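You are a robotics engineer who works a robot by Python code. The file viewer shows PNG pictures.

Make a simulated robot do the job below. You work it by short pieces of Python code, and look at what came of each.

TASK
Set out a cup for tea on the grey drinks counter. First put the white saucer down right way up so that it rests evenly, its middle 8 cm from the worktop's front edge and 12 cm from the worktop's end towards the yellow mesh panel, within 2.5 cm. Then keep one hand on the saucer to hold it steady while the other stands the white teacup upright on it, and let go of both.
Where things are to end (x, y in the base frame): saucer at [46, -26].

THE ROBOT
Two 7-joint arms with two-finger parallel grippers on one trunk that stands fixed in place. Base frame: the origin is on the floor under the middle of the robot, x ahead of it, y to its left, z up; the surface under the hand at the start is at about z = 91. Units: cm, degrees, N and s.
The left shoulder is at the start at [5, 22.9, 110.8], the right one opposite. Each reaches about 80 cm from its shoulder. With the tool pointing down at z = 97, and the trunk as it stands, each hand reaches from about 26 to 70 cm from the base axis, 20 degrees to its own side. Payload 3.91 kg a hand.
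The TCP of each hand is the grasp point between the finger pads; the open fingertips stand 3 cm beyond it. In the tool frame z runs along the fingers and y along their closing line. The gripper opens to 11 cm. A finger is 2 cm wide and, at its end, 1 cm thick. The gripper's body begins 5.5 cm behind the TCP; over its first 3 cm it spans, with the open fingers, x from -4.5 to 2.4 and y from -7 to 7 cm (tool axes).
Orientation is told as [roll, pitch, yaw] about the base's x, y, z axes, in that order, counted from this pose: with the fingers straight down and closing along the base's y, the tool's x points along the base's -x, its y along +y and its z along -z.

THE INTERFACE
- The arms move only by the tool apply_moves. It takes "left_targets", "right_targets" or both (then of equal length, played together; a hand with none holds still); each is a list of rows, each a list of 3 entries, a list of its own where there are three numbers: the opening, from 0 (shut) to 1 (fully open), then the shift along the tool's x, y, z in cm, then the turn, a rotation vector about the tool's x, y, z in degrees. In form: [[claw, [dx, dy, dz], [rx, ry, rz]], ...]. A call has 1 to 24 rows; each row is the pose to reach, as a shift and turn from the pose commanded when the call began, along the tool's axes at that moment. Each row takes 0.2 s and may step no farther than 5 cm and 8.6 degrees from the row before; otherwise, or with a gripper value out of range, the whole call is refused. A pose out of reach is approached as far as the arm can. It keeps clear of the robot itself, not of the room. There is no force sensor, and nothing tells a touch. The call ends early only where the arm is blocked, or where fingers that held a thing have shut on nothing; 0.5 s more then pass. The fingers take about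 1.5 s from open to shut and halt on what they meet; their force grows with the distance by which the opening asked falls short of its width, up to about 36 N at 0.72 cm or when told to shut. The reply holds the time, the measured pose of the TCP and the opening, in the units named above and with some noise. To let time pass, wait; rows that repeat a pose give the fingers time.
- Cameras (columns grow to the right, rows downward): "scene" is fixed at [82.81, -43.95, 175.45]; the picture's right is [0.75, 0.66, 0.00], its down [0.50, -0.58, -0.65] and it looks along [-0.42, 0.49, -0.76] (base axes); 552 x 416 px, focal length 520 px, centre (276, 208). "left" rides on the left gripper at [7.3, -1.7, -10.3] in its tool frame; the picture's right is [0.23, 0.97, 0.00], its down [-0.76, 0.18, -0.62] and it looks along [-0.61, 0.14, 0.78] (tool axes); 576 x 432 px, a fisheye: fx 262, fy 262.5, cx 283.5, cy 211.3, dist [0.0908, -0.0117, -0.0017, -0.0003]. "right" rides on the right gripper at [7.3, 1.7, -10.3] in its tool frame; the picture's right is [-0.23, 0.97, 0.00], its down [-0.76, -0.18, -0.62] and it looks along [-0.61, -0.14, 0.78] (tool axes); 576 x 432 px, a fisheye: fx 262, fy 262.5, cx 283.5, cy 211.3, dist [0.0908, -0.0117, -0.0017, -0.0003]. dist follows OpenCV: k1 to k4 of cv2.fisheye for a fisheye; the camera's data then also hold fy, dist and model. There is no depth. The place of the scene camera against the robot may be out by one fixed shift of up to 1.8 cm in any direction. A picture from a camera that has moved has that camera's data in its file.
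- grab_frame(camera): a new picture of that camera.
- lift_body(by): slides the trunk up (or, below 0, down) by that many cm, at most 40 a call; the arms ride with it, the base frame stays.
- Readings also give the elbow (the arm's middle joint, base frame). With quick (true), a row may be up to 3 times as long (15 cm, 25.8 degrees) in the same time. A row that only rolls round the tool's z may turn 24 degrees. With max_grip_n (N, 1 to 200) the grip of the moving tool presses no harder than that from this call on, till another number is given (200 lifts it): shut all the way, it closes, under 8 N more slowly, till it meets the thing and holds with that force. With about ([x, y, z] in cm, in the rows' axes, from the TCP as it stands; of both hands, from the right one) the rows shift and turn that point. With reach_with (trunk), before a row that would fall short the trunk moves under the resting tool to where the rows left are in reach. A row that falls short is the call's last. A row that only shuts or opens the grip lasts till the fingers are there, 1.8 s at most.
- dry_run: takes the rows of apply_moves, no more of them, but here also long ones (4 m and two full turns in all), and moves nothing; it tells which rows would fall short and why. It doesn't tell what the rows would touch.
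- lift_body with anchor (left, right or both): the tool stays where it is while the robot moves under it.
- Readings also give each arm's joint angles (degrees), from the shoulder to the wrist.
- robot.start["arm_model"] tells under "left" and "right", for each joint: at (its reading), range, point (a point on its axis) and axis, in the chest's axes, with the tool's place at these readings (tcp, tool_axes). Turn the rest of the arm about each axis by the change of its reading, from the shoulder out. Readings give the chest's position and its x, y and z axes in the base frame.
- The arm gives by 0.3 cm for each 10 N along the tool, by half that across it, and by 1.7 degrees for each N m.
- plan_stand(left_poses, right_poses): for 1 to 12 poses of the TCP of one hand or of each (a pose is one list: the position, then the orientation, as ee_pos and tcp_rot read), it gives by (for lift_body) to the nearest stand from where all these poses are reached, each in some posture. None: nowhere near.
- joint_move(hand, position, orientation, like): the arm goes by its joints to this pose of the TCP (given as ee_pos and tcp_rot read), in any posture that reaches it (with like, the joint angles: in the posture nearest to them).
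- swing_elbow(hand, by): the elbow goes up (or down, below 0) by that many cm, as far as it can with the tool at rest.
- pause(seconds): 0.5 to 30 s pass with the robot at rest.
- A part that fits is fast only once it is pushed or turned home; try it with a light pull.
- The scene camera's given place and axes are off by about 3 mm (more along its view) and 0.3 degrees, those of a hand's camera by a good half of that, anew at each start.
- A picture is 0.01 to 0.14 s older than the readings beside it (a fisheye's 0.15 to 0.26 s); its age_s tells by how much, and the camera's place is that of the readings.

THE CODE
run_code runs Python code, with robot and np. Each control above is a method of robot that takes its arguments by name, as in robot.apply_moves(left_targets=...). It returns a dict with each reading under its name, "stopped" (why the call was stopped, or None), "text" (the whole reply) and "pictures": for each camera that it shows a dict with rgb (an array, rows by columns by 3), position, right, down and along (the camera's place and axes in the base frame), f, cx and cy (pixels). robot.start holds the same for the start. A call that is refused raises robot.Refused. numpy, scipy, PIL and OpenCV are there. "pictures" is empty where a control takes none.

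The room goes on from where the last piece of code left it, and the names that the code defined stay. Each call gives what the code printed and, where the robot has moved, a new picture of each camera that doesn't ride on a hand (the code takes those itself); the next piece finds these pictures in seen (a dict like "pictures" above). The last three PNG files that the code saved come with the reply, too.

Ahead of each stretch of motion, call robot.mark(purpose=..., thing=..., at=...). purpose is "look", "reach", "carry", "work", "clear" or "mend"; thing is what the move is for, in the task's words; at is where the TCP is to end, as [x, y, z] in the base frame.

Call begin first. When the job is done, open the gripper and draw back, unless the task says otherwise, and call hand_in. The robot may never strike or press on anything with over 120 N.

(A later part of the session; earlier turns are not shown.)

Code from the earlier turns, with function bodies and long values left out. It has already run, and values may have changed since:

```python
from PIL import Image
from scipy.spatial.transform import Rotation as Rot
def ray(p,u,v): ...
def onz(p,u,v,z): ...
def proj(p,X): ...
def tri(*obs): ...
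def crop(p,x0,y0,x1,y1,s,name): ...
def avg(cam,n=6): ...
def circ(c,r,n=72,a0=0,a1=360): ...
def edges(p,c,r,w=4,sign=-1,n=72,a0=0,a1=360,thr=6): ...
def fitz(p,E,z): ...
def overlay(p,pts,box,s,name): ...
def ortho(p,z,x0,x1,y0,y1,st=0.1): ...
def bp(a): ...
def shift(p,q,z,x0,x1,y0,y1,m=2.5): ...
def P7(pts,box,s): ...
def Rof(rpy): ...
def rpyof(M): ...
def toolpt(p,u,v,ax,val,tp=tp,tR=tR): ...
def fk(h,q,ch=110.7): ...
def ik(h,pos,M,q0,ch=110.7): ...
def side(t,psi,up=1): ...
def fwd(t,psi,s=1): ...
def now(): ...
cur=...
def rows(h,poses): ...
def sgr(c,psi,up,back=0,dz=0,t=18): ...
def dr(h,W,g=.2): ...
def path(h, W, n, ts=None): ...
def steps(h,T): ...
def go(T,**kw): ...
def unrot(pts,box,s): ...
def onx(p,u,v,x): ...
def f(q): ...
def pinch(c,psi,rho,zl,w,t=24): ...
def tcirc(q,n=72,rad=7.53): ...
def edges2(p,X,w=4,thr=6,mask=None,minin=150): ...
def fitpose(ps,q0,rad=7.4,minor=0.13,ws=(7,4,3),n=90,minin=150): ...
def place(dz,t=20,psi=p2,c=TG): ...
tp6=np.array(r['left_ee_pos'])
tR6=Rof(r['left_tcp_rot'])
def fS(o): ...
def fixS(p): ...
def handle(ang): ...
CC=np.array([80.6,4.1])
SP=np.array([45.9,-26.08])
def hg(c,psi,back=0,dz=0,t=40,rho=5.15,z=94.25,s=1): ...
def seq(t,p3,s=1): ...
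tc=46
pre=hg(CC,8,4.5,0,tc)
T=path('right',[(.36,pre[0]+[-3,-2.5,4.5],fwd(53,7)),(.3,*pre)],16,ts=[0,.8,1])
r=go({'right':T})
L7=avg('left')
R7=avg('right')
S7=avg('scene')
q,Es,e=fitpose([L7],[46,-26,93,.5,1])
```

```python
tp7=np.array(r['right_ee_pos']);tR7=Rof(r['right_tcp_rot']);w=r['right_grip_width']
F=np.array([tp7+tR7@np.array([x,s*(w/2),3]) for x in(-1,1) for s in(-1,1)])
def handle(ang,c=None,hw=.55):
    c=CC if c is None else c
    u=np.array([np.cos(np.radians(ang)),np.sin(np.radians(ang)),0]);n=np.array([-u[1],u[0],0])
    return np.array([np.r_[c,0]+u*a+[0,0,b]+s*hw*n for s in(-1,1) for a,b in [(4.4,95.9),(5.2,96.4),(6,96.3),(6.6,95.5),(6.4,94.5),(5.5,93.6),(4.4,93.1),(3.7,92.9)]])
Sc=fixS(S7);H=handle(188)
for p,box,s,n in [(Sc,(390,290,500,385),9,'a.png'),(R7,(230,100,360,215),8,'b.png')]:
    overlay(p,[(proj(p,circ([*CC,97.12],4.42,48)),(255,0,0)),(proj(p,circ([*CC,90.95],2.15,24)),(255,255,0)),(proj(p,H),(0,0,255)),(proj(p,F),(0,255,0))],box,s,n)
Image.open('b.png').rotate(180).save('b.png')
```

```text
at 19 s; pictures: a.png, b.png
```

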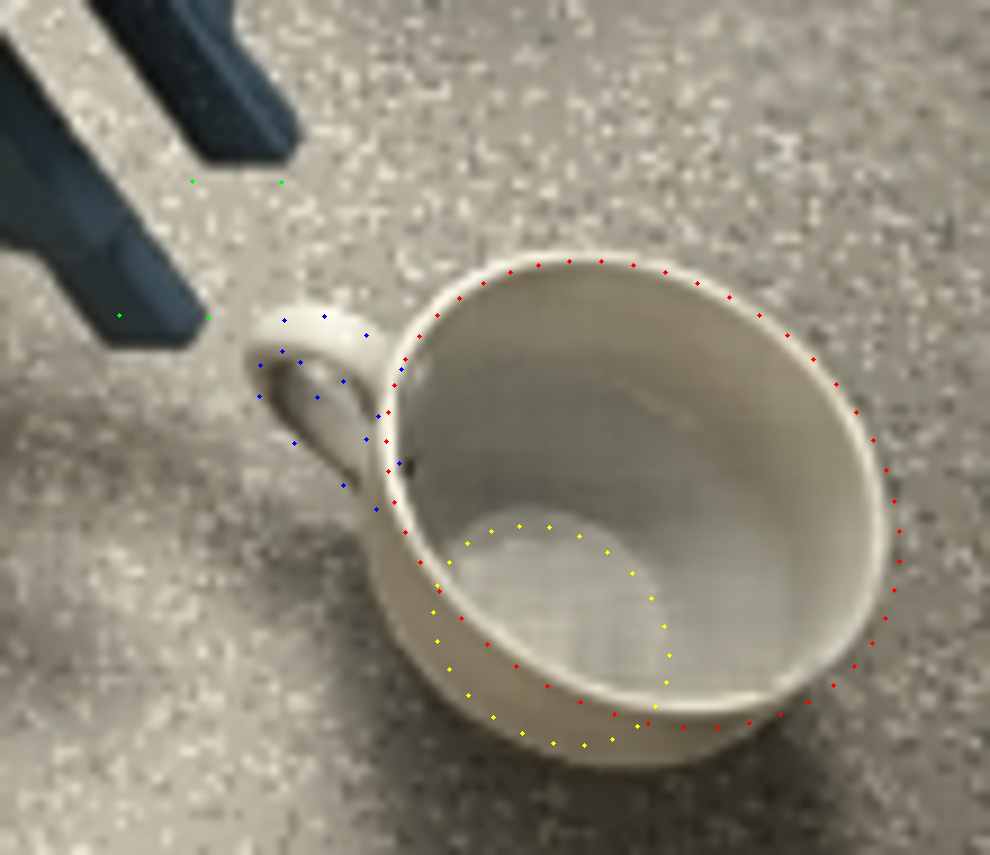

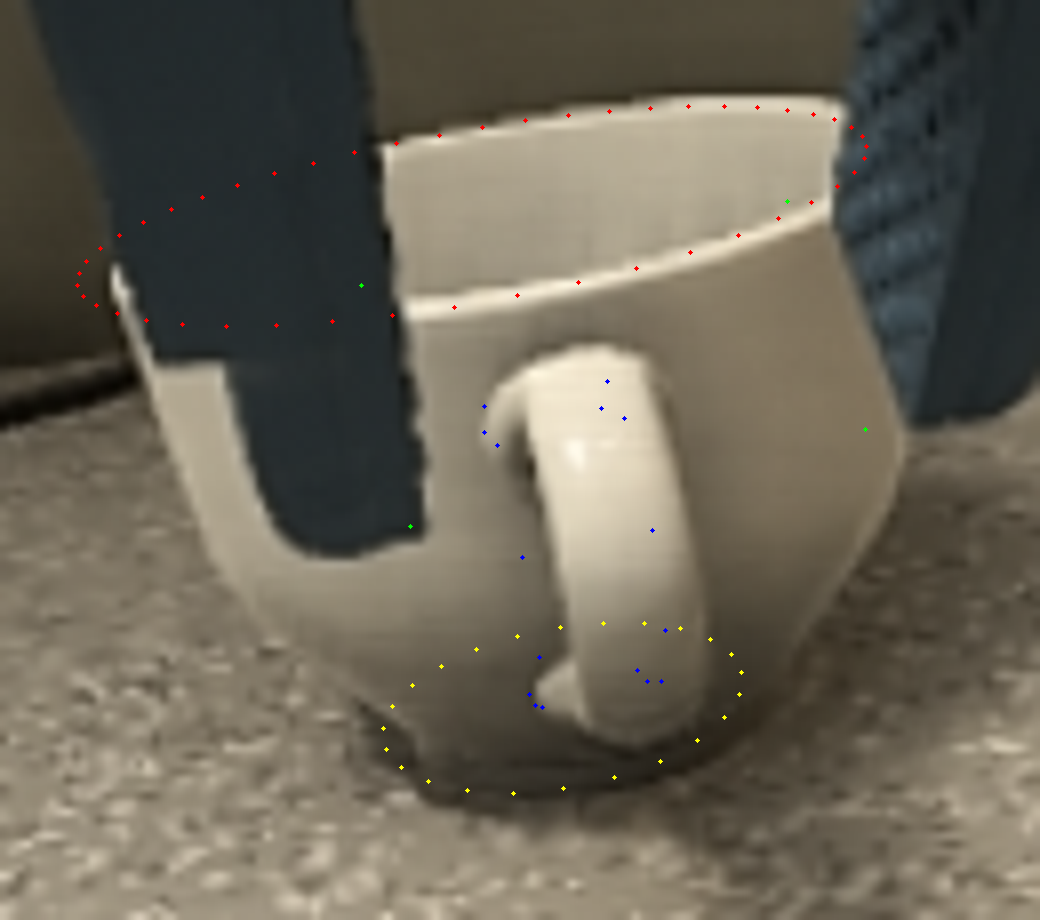

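```python
p,M=hg([80.6,4.08],9,0,0,tc);p=p+[.03,.12,-.08]
r=go({'right':path('right',[(.23,p,M)],6)})
R8=avg('right');S8=avg('scene');tp8=np.array(r['right_ee_pos']);tR8=Rof(r['right_tcp_rot'])
crop(R8,200,100,380,260,6,'a.png').rotate(180).save('a.png')
crop(S8,380,280,500,390,8,'b.png')
```

```text
right cmd [73.49  3.07 96.33] [  0. -44.   9.] meas [73.53, 3.12, 96.41] [0.0, -44.0, 8.9] w 2.61 q [92.3, -11.5, -103.5, 24.7, -101.0, 48.2, -143.3] elbow [34.9, -15.01, 111.53]
stopped None clock 20.5
at 20 s; pictures: scene, a.png, b.png
```

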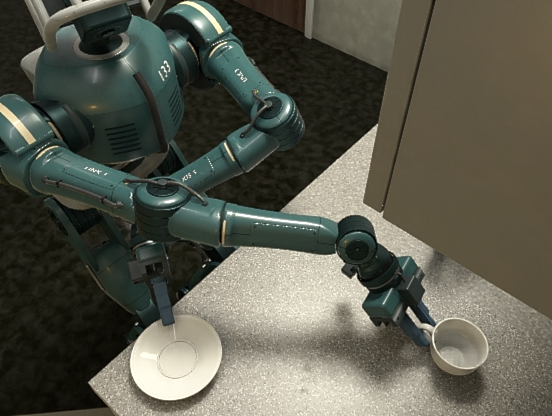

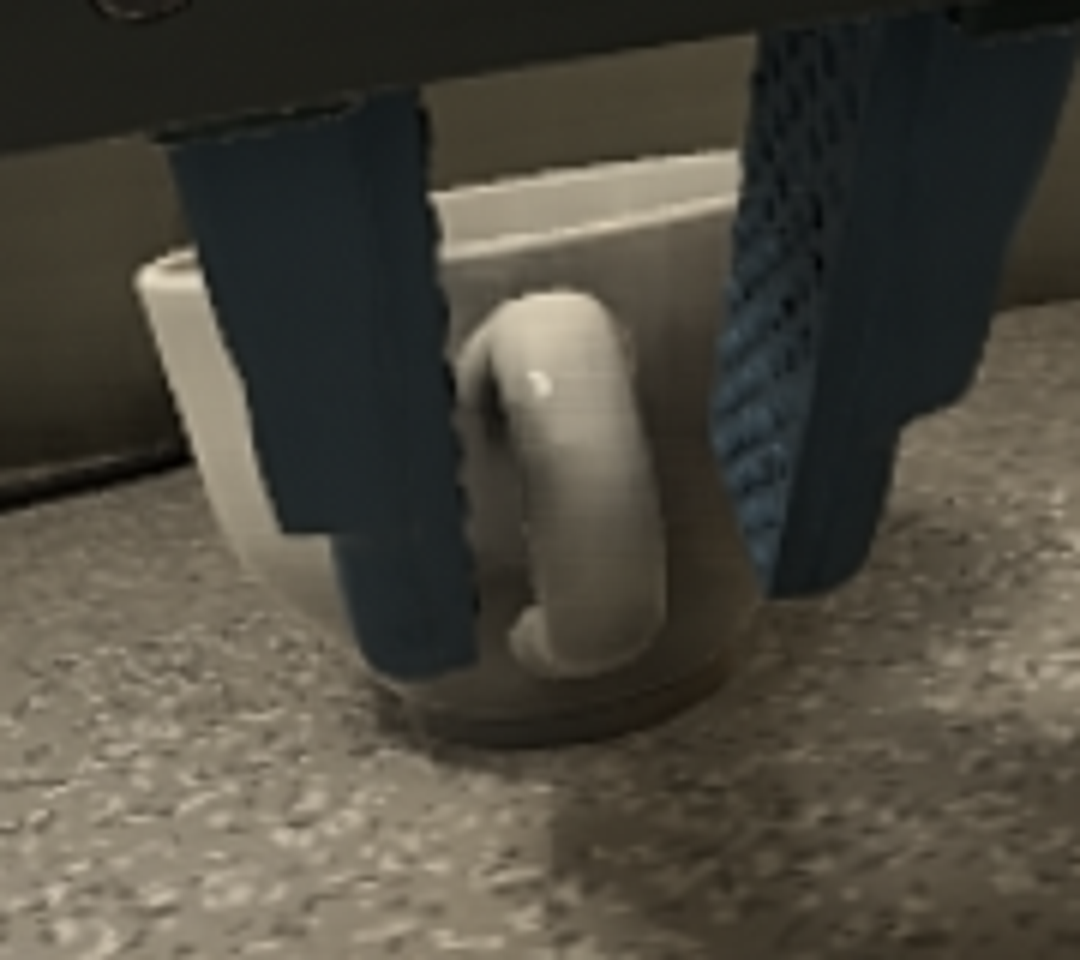

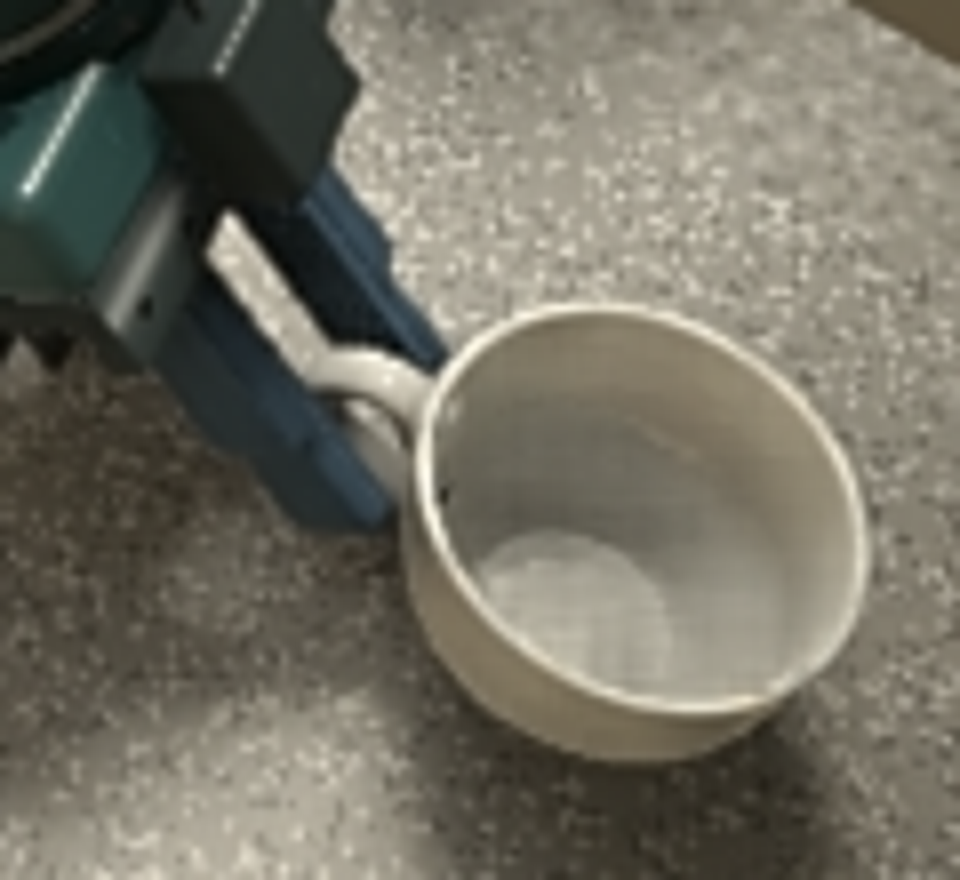

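```python
r=go({'right':[(0,*cur['right'])]})
if r and r['right_grip_width']>0.4 and not r['stopped']:
    S9=avg('scene');R9=avg('right');tp9=np.array(r['right_ee_pos']);tR9=Rof(r['right_tcp_rot'])
    robot.mark(purpose='carry',thing='white teacup',at=hg(SP,26,0,.45,tc)[0].tolist())
    p,M=cur['right']
    r=go({'right':path('right',[(0,p+[-.4,-.3,2.5],M)],4)})
R10=avg('right');S10=avg('scene');tp10=np.array(r['right_ee_pos']);tR10=Rof(r['right_tcp_rot']);L10=avg('left')
crop(R10,200,100,380,260,6,'a.png').rotate(180).save('a.png')
crop(S10,380,270,510,390,8,'b.png')
crop(L10,0,0,576,432,2,'c.png').rotate(90,expand=True).save('c.png')
```

```text
right cmd [73.49  3.07 96.33] [  0. -44.   9.] meas [73.4, 2.95, 96.19] [0.0, -44.0, 8.9] w 1.1 q [92.4, -11.1, -103.6, 25.5, -101.1, 48.2, -142.9] elbow [35.15, -15.12, 111.7]
stopped None clock 21.2
right cmd [73.09  2.77 98.83] [  0. -44.   9.] meas [73.1, 2.75, 98.93] [0.0, -43.7, 9.0] w 1.1 q [95.4, -9.2, -102.9, 29.1, -100.5, 50.7, -142.0] elbow [34.97, -15.59, 113.29]
stopped None clock 22.5
at 22 s; pictures: scene, a.png, b.png, c.png
```

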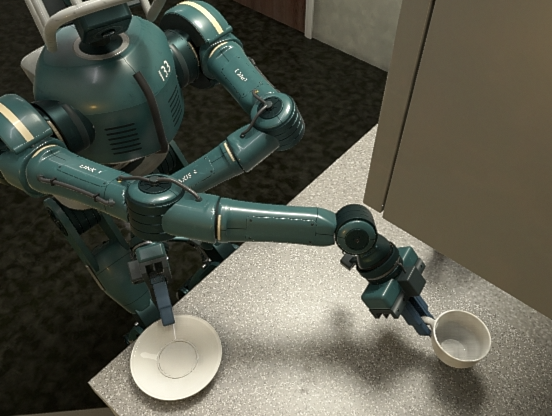

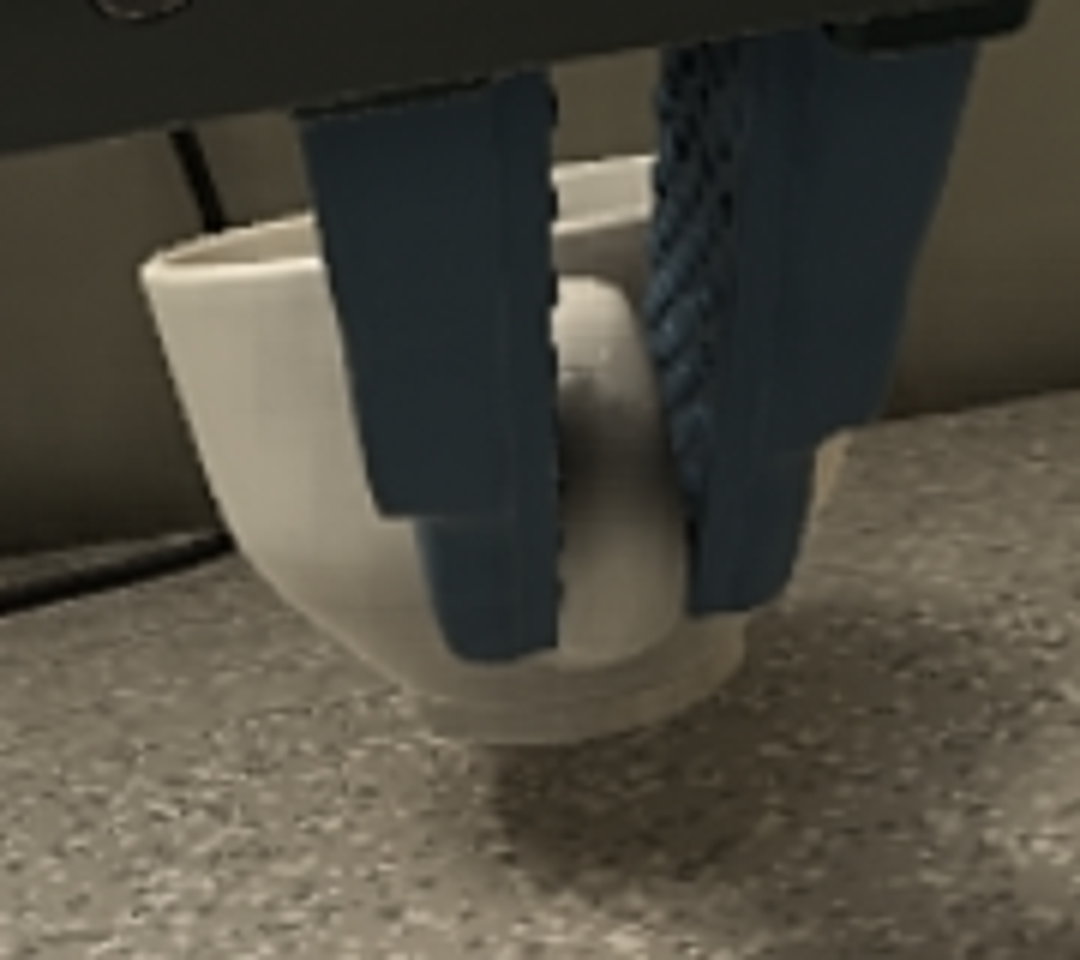

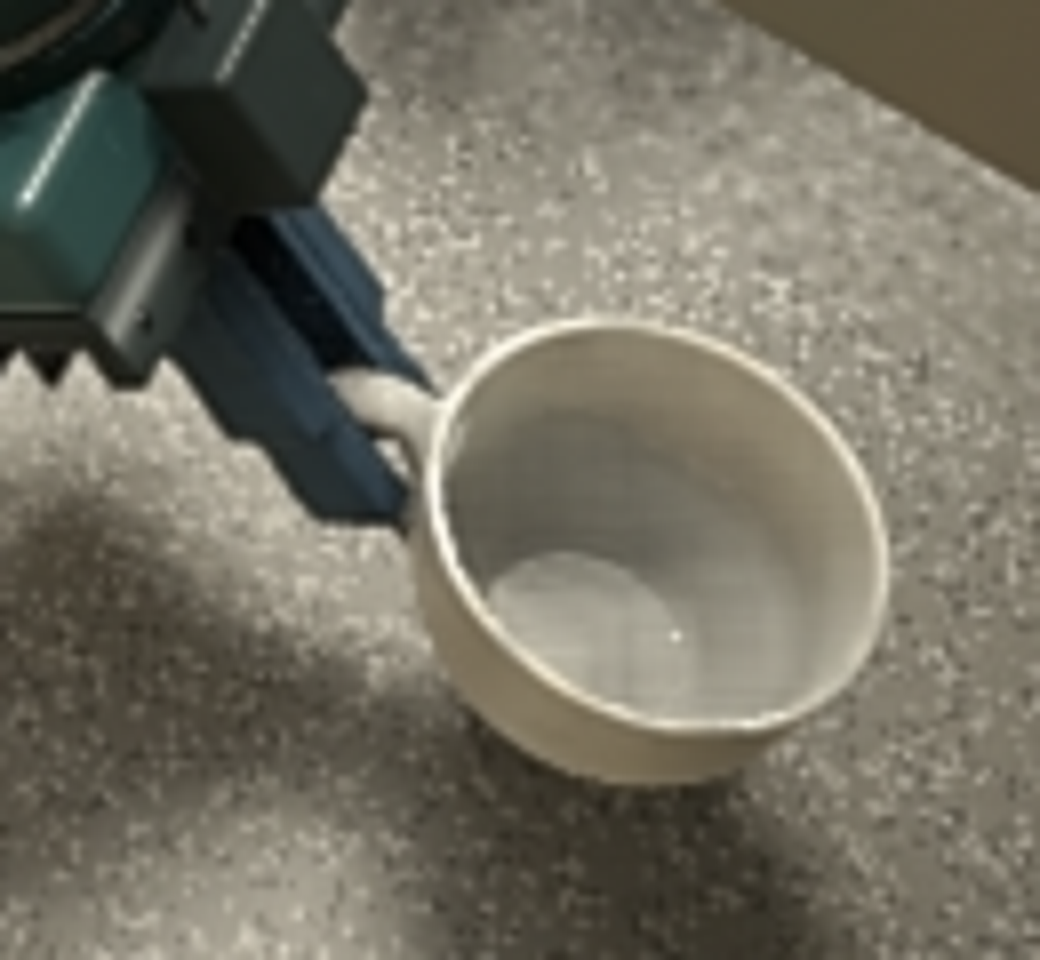

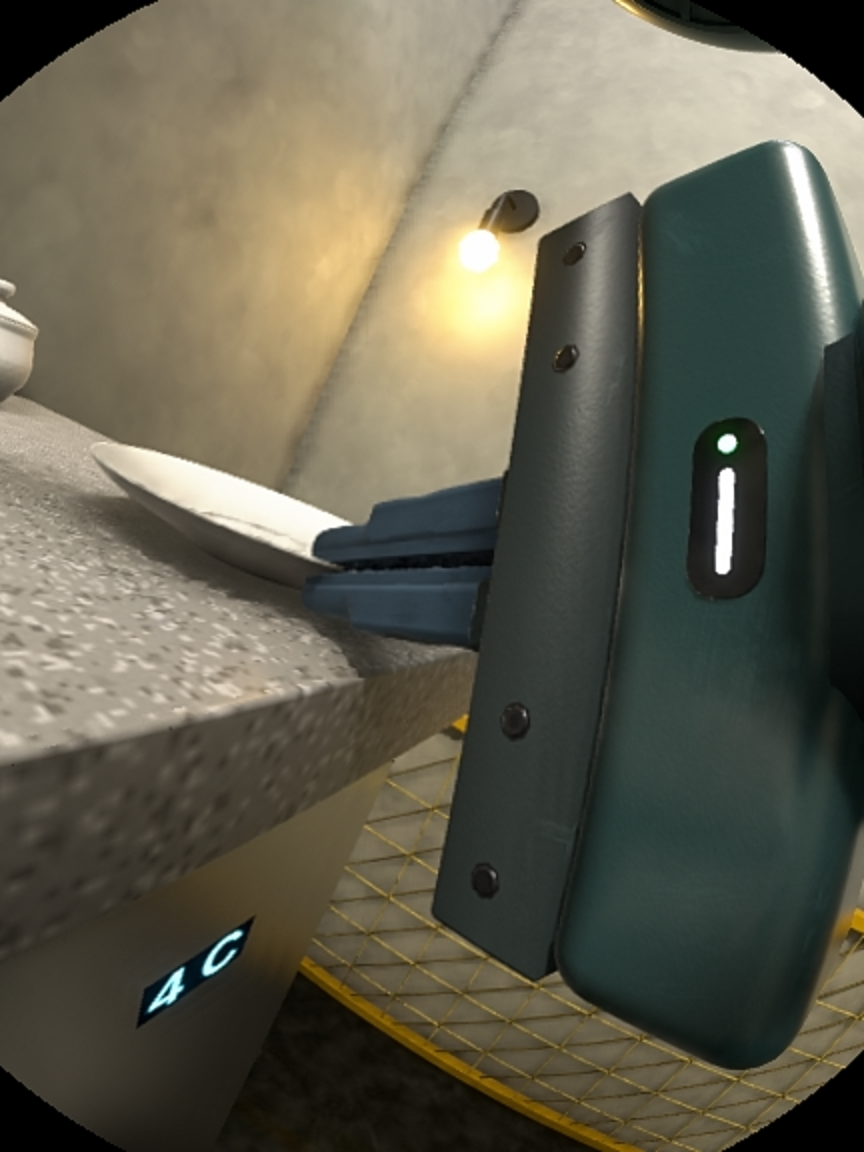

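```python
cf_t=tR9.T@(np.array([80.6,4.08,90.95])-tp9);print(cf_t)
def cupat(c,psi,z,t=45.7):
    M=fwd(t,psi);return np.r_[c,z]-M@cf_t,M
p3=27
W=[(0,*cupat([68,-13],15,96)),(0,*cupat([55,-24.5],23,96)),(0,*cupat(SP+[1.5,0],p3,94.6)),(0,*cupat(SP,p3,92.9))]
T=path('right',W,24);print(steps('right',T))
# clearance between the two hands
def boxpts(lo,hi,n=5): return np.array(np.meshgrid(*[np.linspace(a,b,n) for a,b in zip(lo,hi)])).reshape(3,-1).T
def body(sy): return np.r_[boxpts((-1,-2,-5.5),(1,2,3)),boxpts((-2.6,-5.5,-11),(2.6,5.5,-5.5)),boxpts((-4.5,-2,-11),(0,2,-5.5)),boxpts((3,sy*1.7-2,-13),(9,sy*1.7+2,-9)),boxpts((-4,-4,-23),(4,4,-11))]
BL=body(-1)@tR6.T+tp6
from scipy.spatial.distance import cdist
cl=[round(cdist(body(1)@M.T+p,BL).min(),1) for g,p,M in T];print(min(cl))
if min(cl)>2.5:
    robot.mark(purpose='carry',thing='white teacup',at=cupat(SP,p3,91.45)[0].tolist())
    r=go({'right':T})
    print(r['left_ee_pos'],r['left_tcp_rot'],r['left_grip_width'],r['chest position'])
    R11=avg('right');S11=avg('scene');tp11=np.array(r['right_ee_pos']);tR11=Rof(r['right_tcp_rot']);L11=avg('left')
    crop(R11,170,50,410,260,5,'a.png').rotate(180).save('a.png')
    crop(S11,80,250,250,416,6,'b.png')
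    crop(L11,240,20,450,290,5,'c.png').rotate(90,expand=True).save('c.png')
```

```text
[-1.6   0.    8.83]
(np.float64(2.9689579815983738), np.float64(1.4372704342588158))
3.2
right cmd [ 39.38 -29.4   98.1 ] [ -0.  -44.3  27. ] meas [39.28, -29.38, 98.19] [0.0, -44.3, 26.9] w 1.1 q [115.0, 96.3, -111.2, 137.6, -102.1, 51.9, -161.1] elbow [3.9, -53.88, 109.37]
stopped None clock 27.8
[38.46, -21.42, 93.27] [70.3, -0.4, -120.3] 0.15 [-0.01, 0.04, 110.8]
at 28 s; pictures: scene, a.png, b.png, c.png
```

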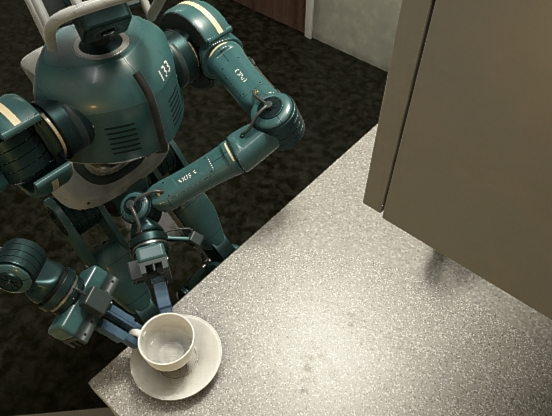

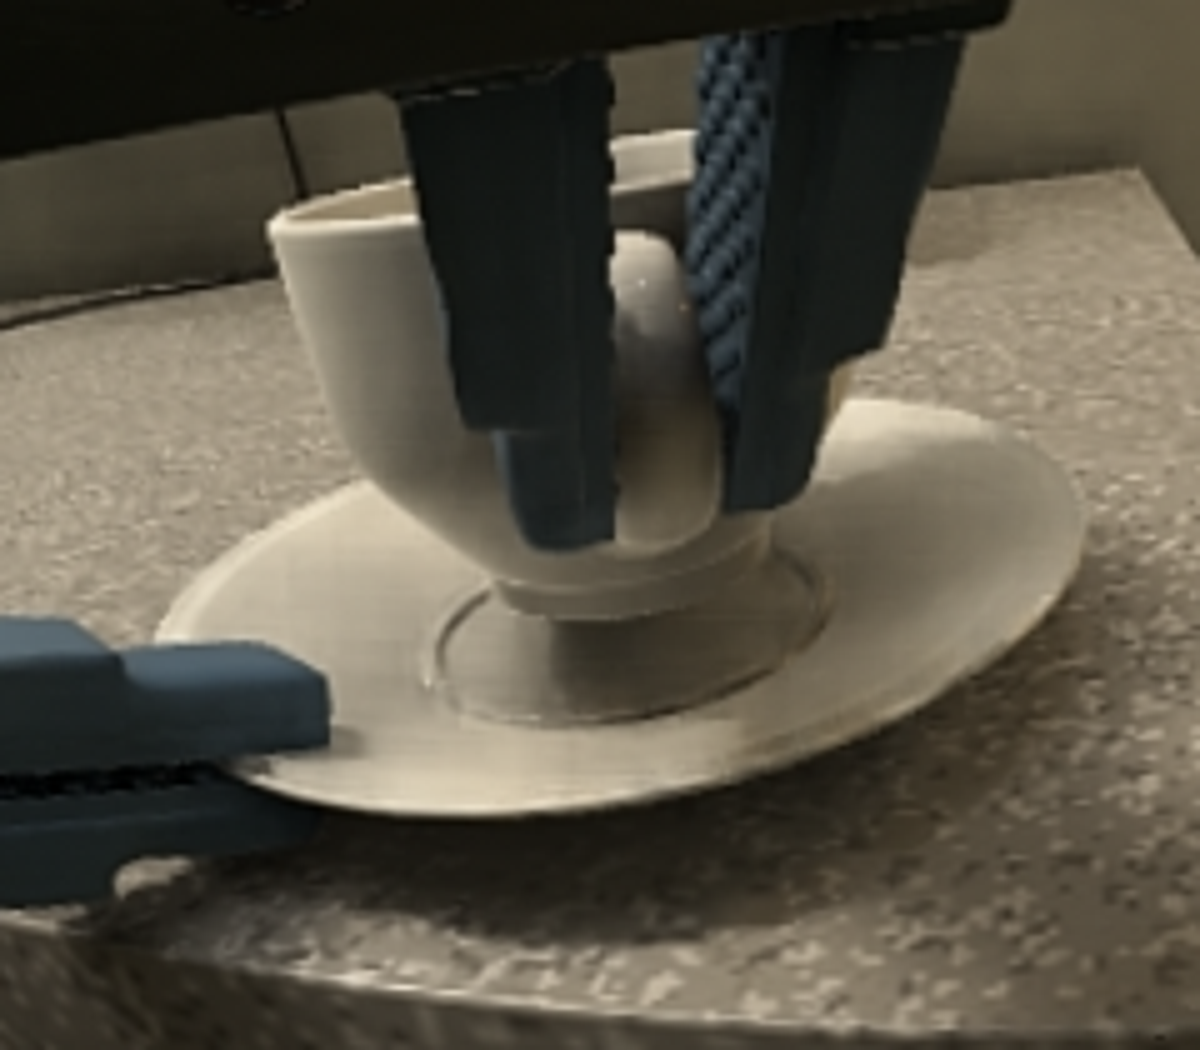

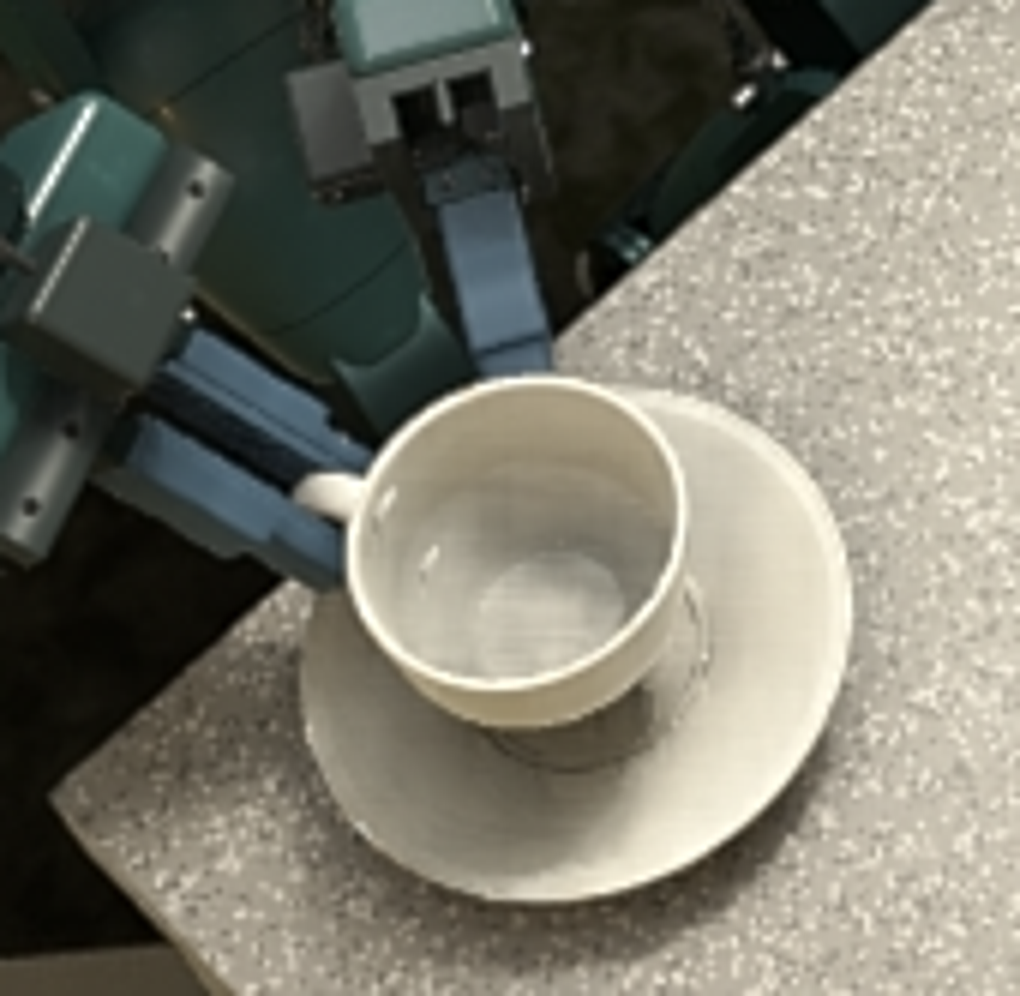

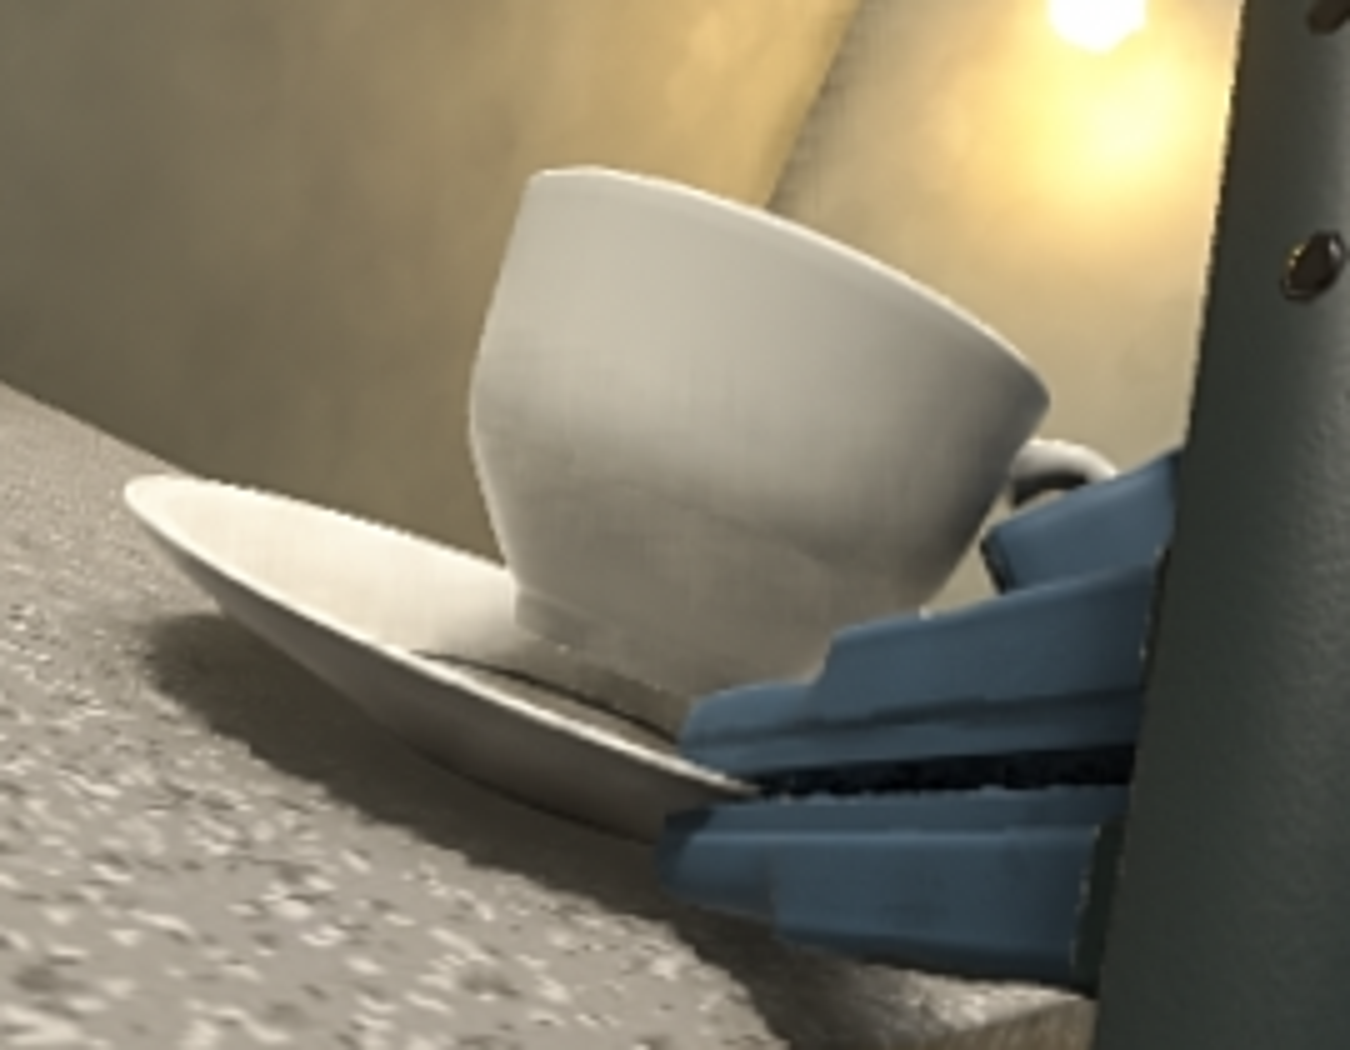

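```python
def un180(pts,box,s):
    W=(box[2]-box[0])*s;H=(box[3]-box[1])*s
    return np.array([((W-u)/s-.5+box[0],(H-v)/s-.5+box[1]) for u,v in pts])
bx=(170,50,410,260)
rim=un180([(160,630),(200,578),(280,520),(360,480),(870,398),(950,407),(1040,450),(1087,525),(1060,595),(980,662),(900,712),(800,757),(700,787),(600,808),(500,817),(400,815),(300,800)],bx,5)
well=un180([(485,582),(445,605),(420,660),(440,700),(500,724),(570,728),(650,718),(740,688),(800,648),(833,600),(815,562),(780,543)],bx,5)
foot=un180([(497,595),(520,612),(560,620),(620,620),(680,608),(730,589),(765,562)],bx,5)
for z in [92.9,93,93.1,93.2]: print('rim',z,fitz(R11,rim,z))
for z in [91.4,91.6,91.8]: print('well',z,fitz(R11,well,z))
for z in [92.6,92.8,93,93.2]: print('foot',z,fitz(R11,foot,z))
print('model foot',tp11+tR11@cf_t)
bl=(240,20,450,290)
c=(tp11+tR11@cf_t)
overlay(L11,[(proj(L11,circ(c,2.2,36)),(255,0,0)),(proj(L11,circ(c+[0,0,6.17],4.42,60)),(255,0,0)),(proj(L11,circ([*SP,91.5],3.1,48)),(0,200,0)),(proj(L11,circ([*SP,93.02],7.45,72)),(0,0,255))],bl,5,'a.png');Image.open('a.png').rotate(90,expand=True).save('a.png')
Sc=fixS(S11)
overlay(Sc,[(proj(Sc,circ(c+[0,0,.6],2.1,36)),(255,0,0)),(proj(Sc,circ(c+[0,0,6.17],4.42,60)),(255,0,0)),(proj(Sc,circ([*SP,91.7],3.35,48)),(0,200,0)),(proj(Sc,circ([*SP,93.02],7.5,72)),(0,0,255))],(115,300,235,410),8,'b.png')
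```

```text
rim 92.9 (array([ 46.31, -26.06,   7.75]), np.float64(0.09344660752673573))
rim 93 (array([ 46.07, -26.16,   7.65]), np.float64(0.09262921194763063))
rim 93.1 (array([ 45.82, -26.26,   7.55]), np.float64(0.09181170968723595))
rim 93.2 (array([ 45.58, -26.36,   7.45]), np.float64(0.09099424262449585))
well 91.4 (array([ 46.76, -25.92,   3.66]), np.float64(0.04784369969319191))
well 91.6 (array([ 46.35, -26.09,   3.58]), np.float64(0.04705974854143857))
well 91.8 (array([ 45.93, -26.26,   3.5 ]), np.float64(0.04626889970954107))
foot 92.6 (array([ 46.43, -26.45,   2.31]), np.float64(0.008298123283606351))
foot 92.8 (array([ 45.96, -26.63,   2.25]), np.float64(0.008100347138251696))
foot 93 (array([ 45.49, -26.81,   2.19]), np.float64(0.00790188985366358))
foot 93.2 (array([ 45.01, -26.99,   2.14]), np.float64(0.007702765895069685))
model foot [ 45.8  -26.07  92.99]
at 28 s; pictures: a.png, b.png
```

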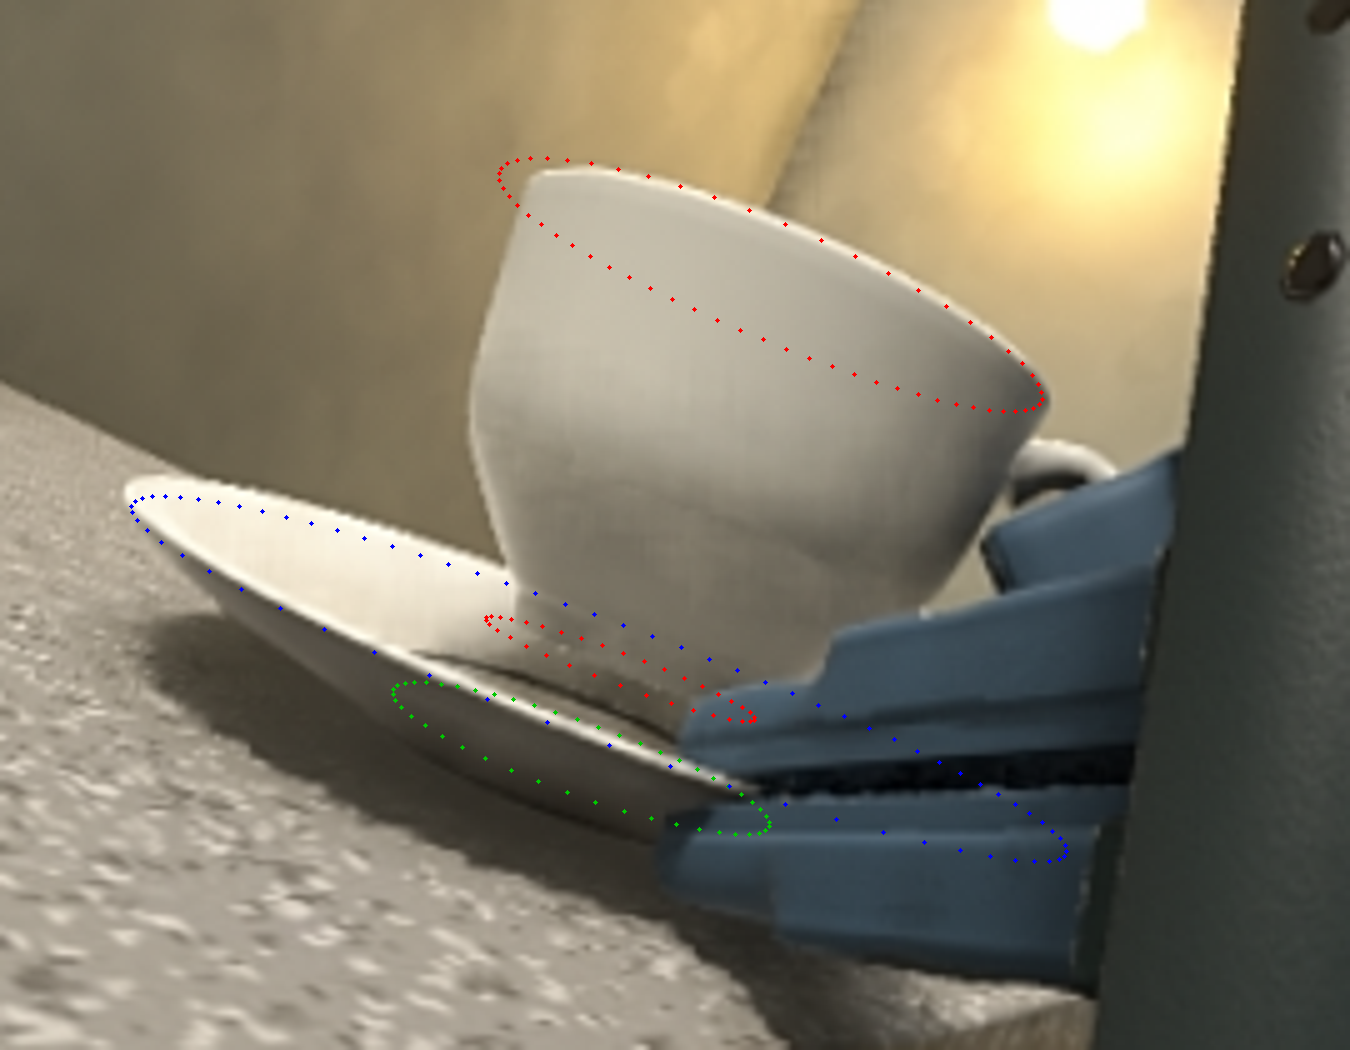

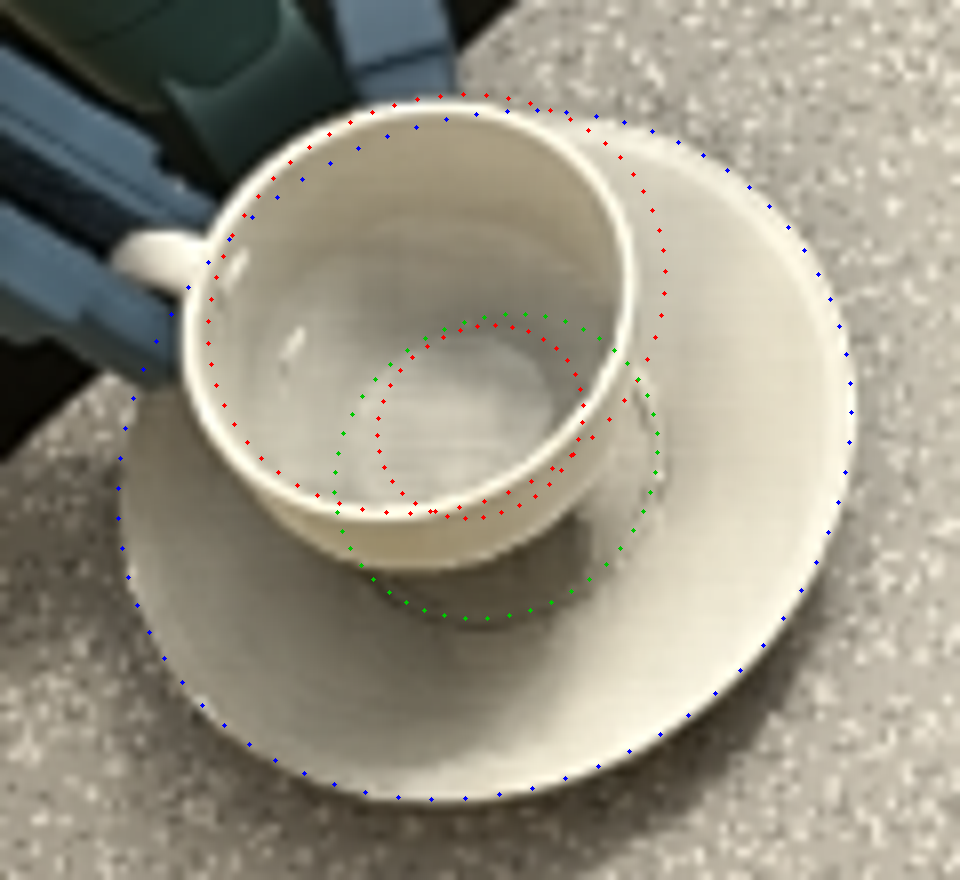

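```python
p,M=cur['right']
W=[(0,p+[.33,.44,-.6],M),(0,p+[.38,.5,-1.42],M)]
robot.mark(purpose='carry',thing='white teacup',at=W[-1][1].tolist())
r=go({'right':path('right',W,7,ts=[0,.48,1])})
print(r['left_ee_pos'],r['left_tcp_rot'],r['left_grip_width'])
R12=avg('right');S12=avg('scene');tp12=np.array(r['right_ee_pos']);tR12=Rof(r['right_tcp_rot']);L12=avg('left')
print('model foot',tp12+tR12@cf_t)
crop(R12,170,50,410,260,5,'a.png').rotate(180).save('a.png')
crop(S12,80,250,250,416,6,'b.png')
crop(L12,240,20,450,290,5,'c.png').rotate(90,expand=True).save('c.png')
```

```text
right cmd [ 39.76 -28.9   96.68] [ -0.  -44.3  27. ] meas [39.76, -28.96, 96.96] [-0.2, -44.7, 27.2] w 1.1 q [112.8, 94.9, -112.9, 137.5, -106.5, 48.6, -158.5] elbow [4.59, -54.15, 109.78]
stopped None clock 29.3
[38.47, -21.43, 93.3] [70.3, -0.4, -120.3] 0.15
model foot [ 46.31 -25.62  91.81]
at 29 s; pictures: scene, a.png, b.png, c.png
```

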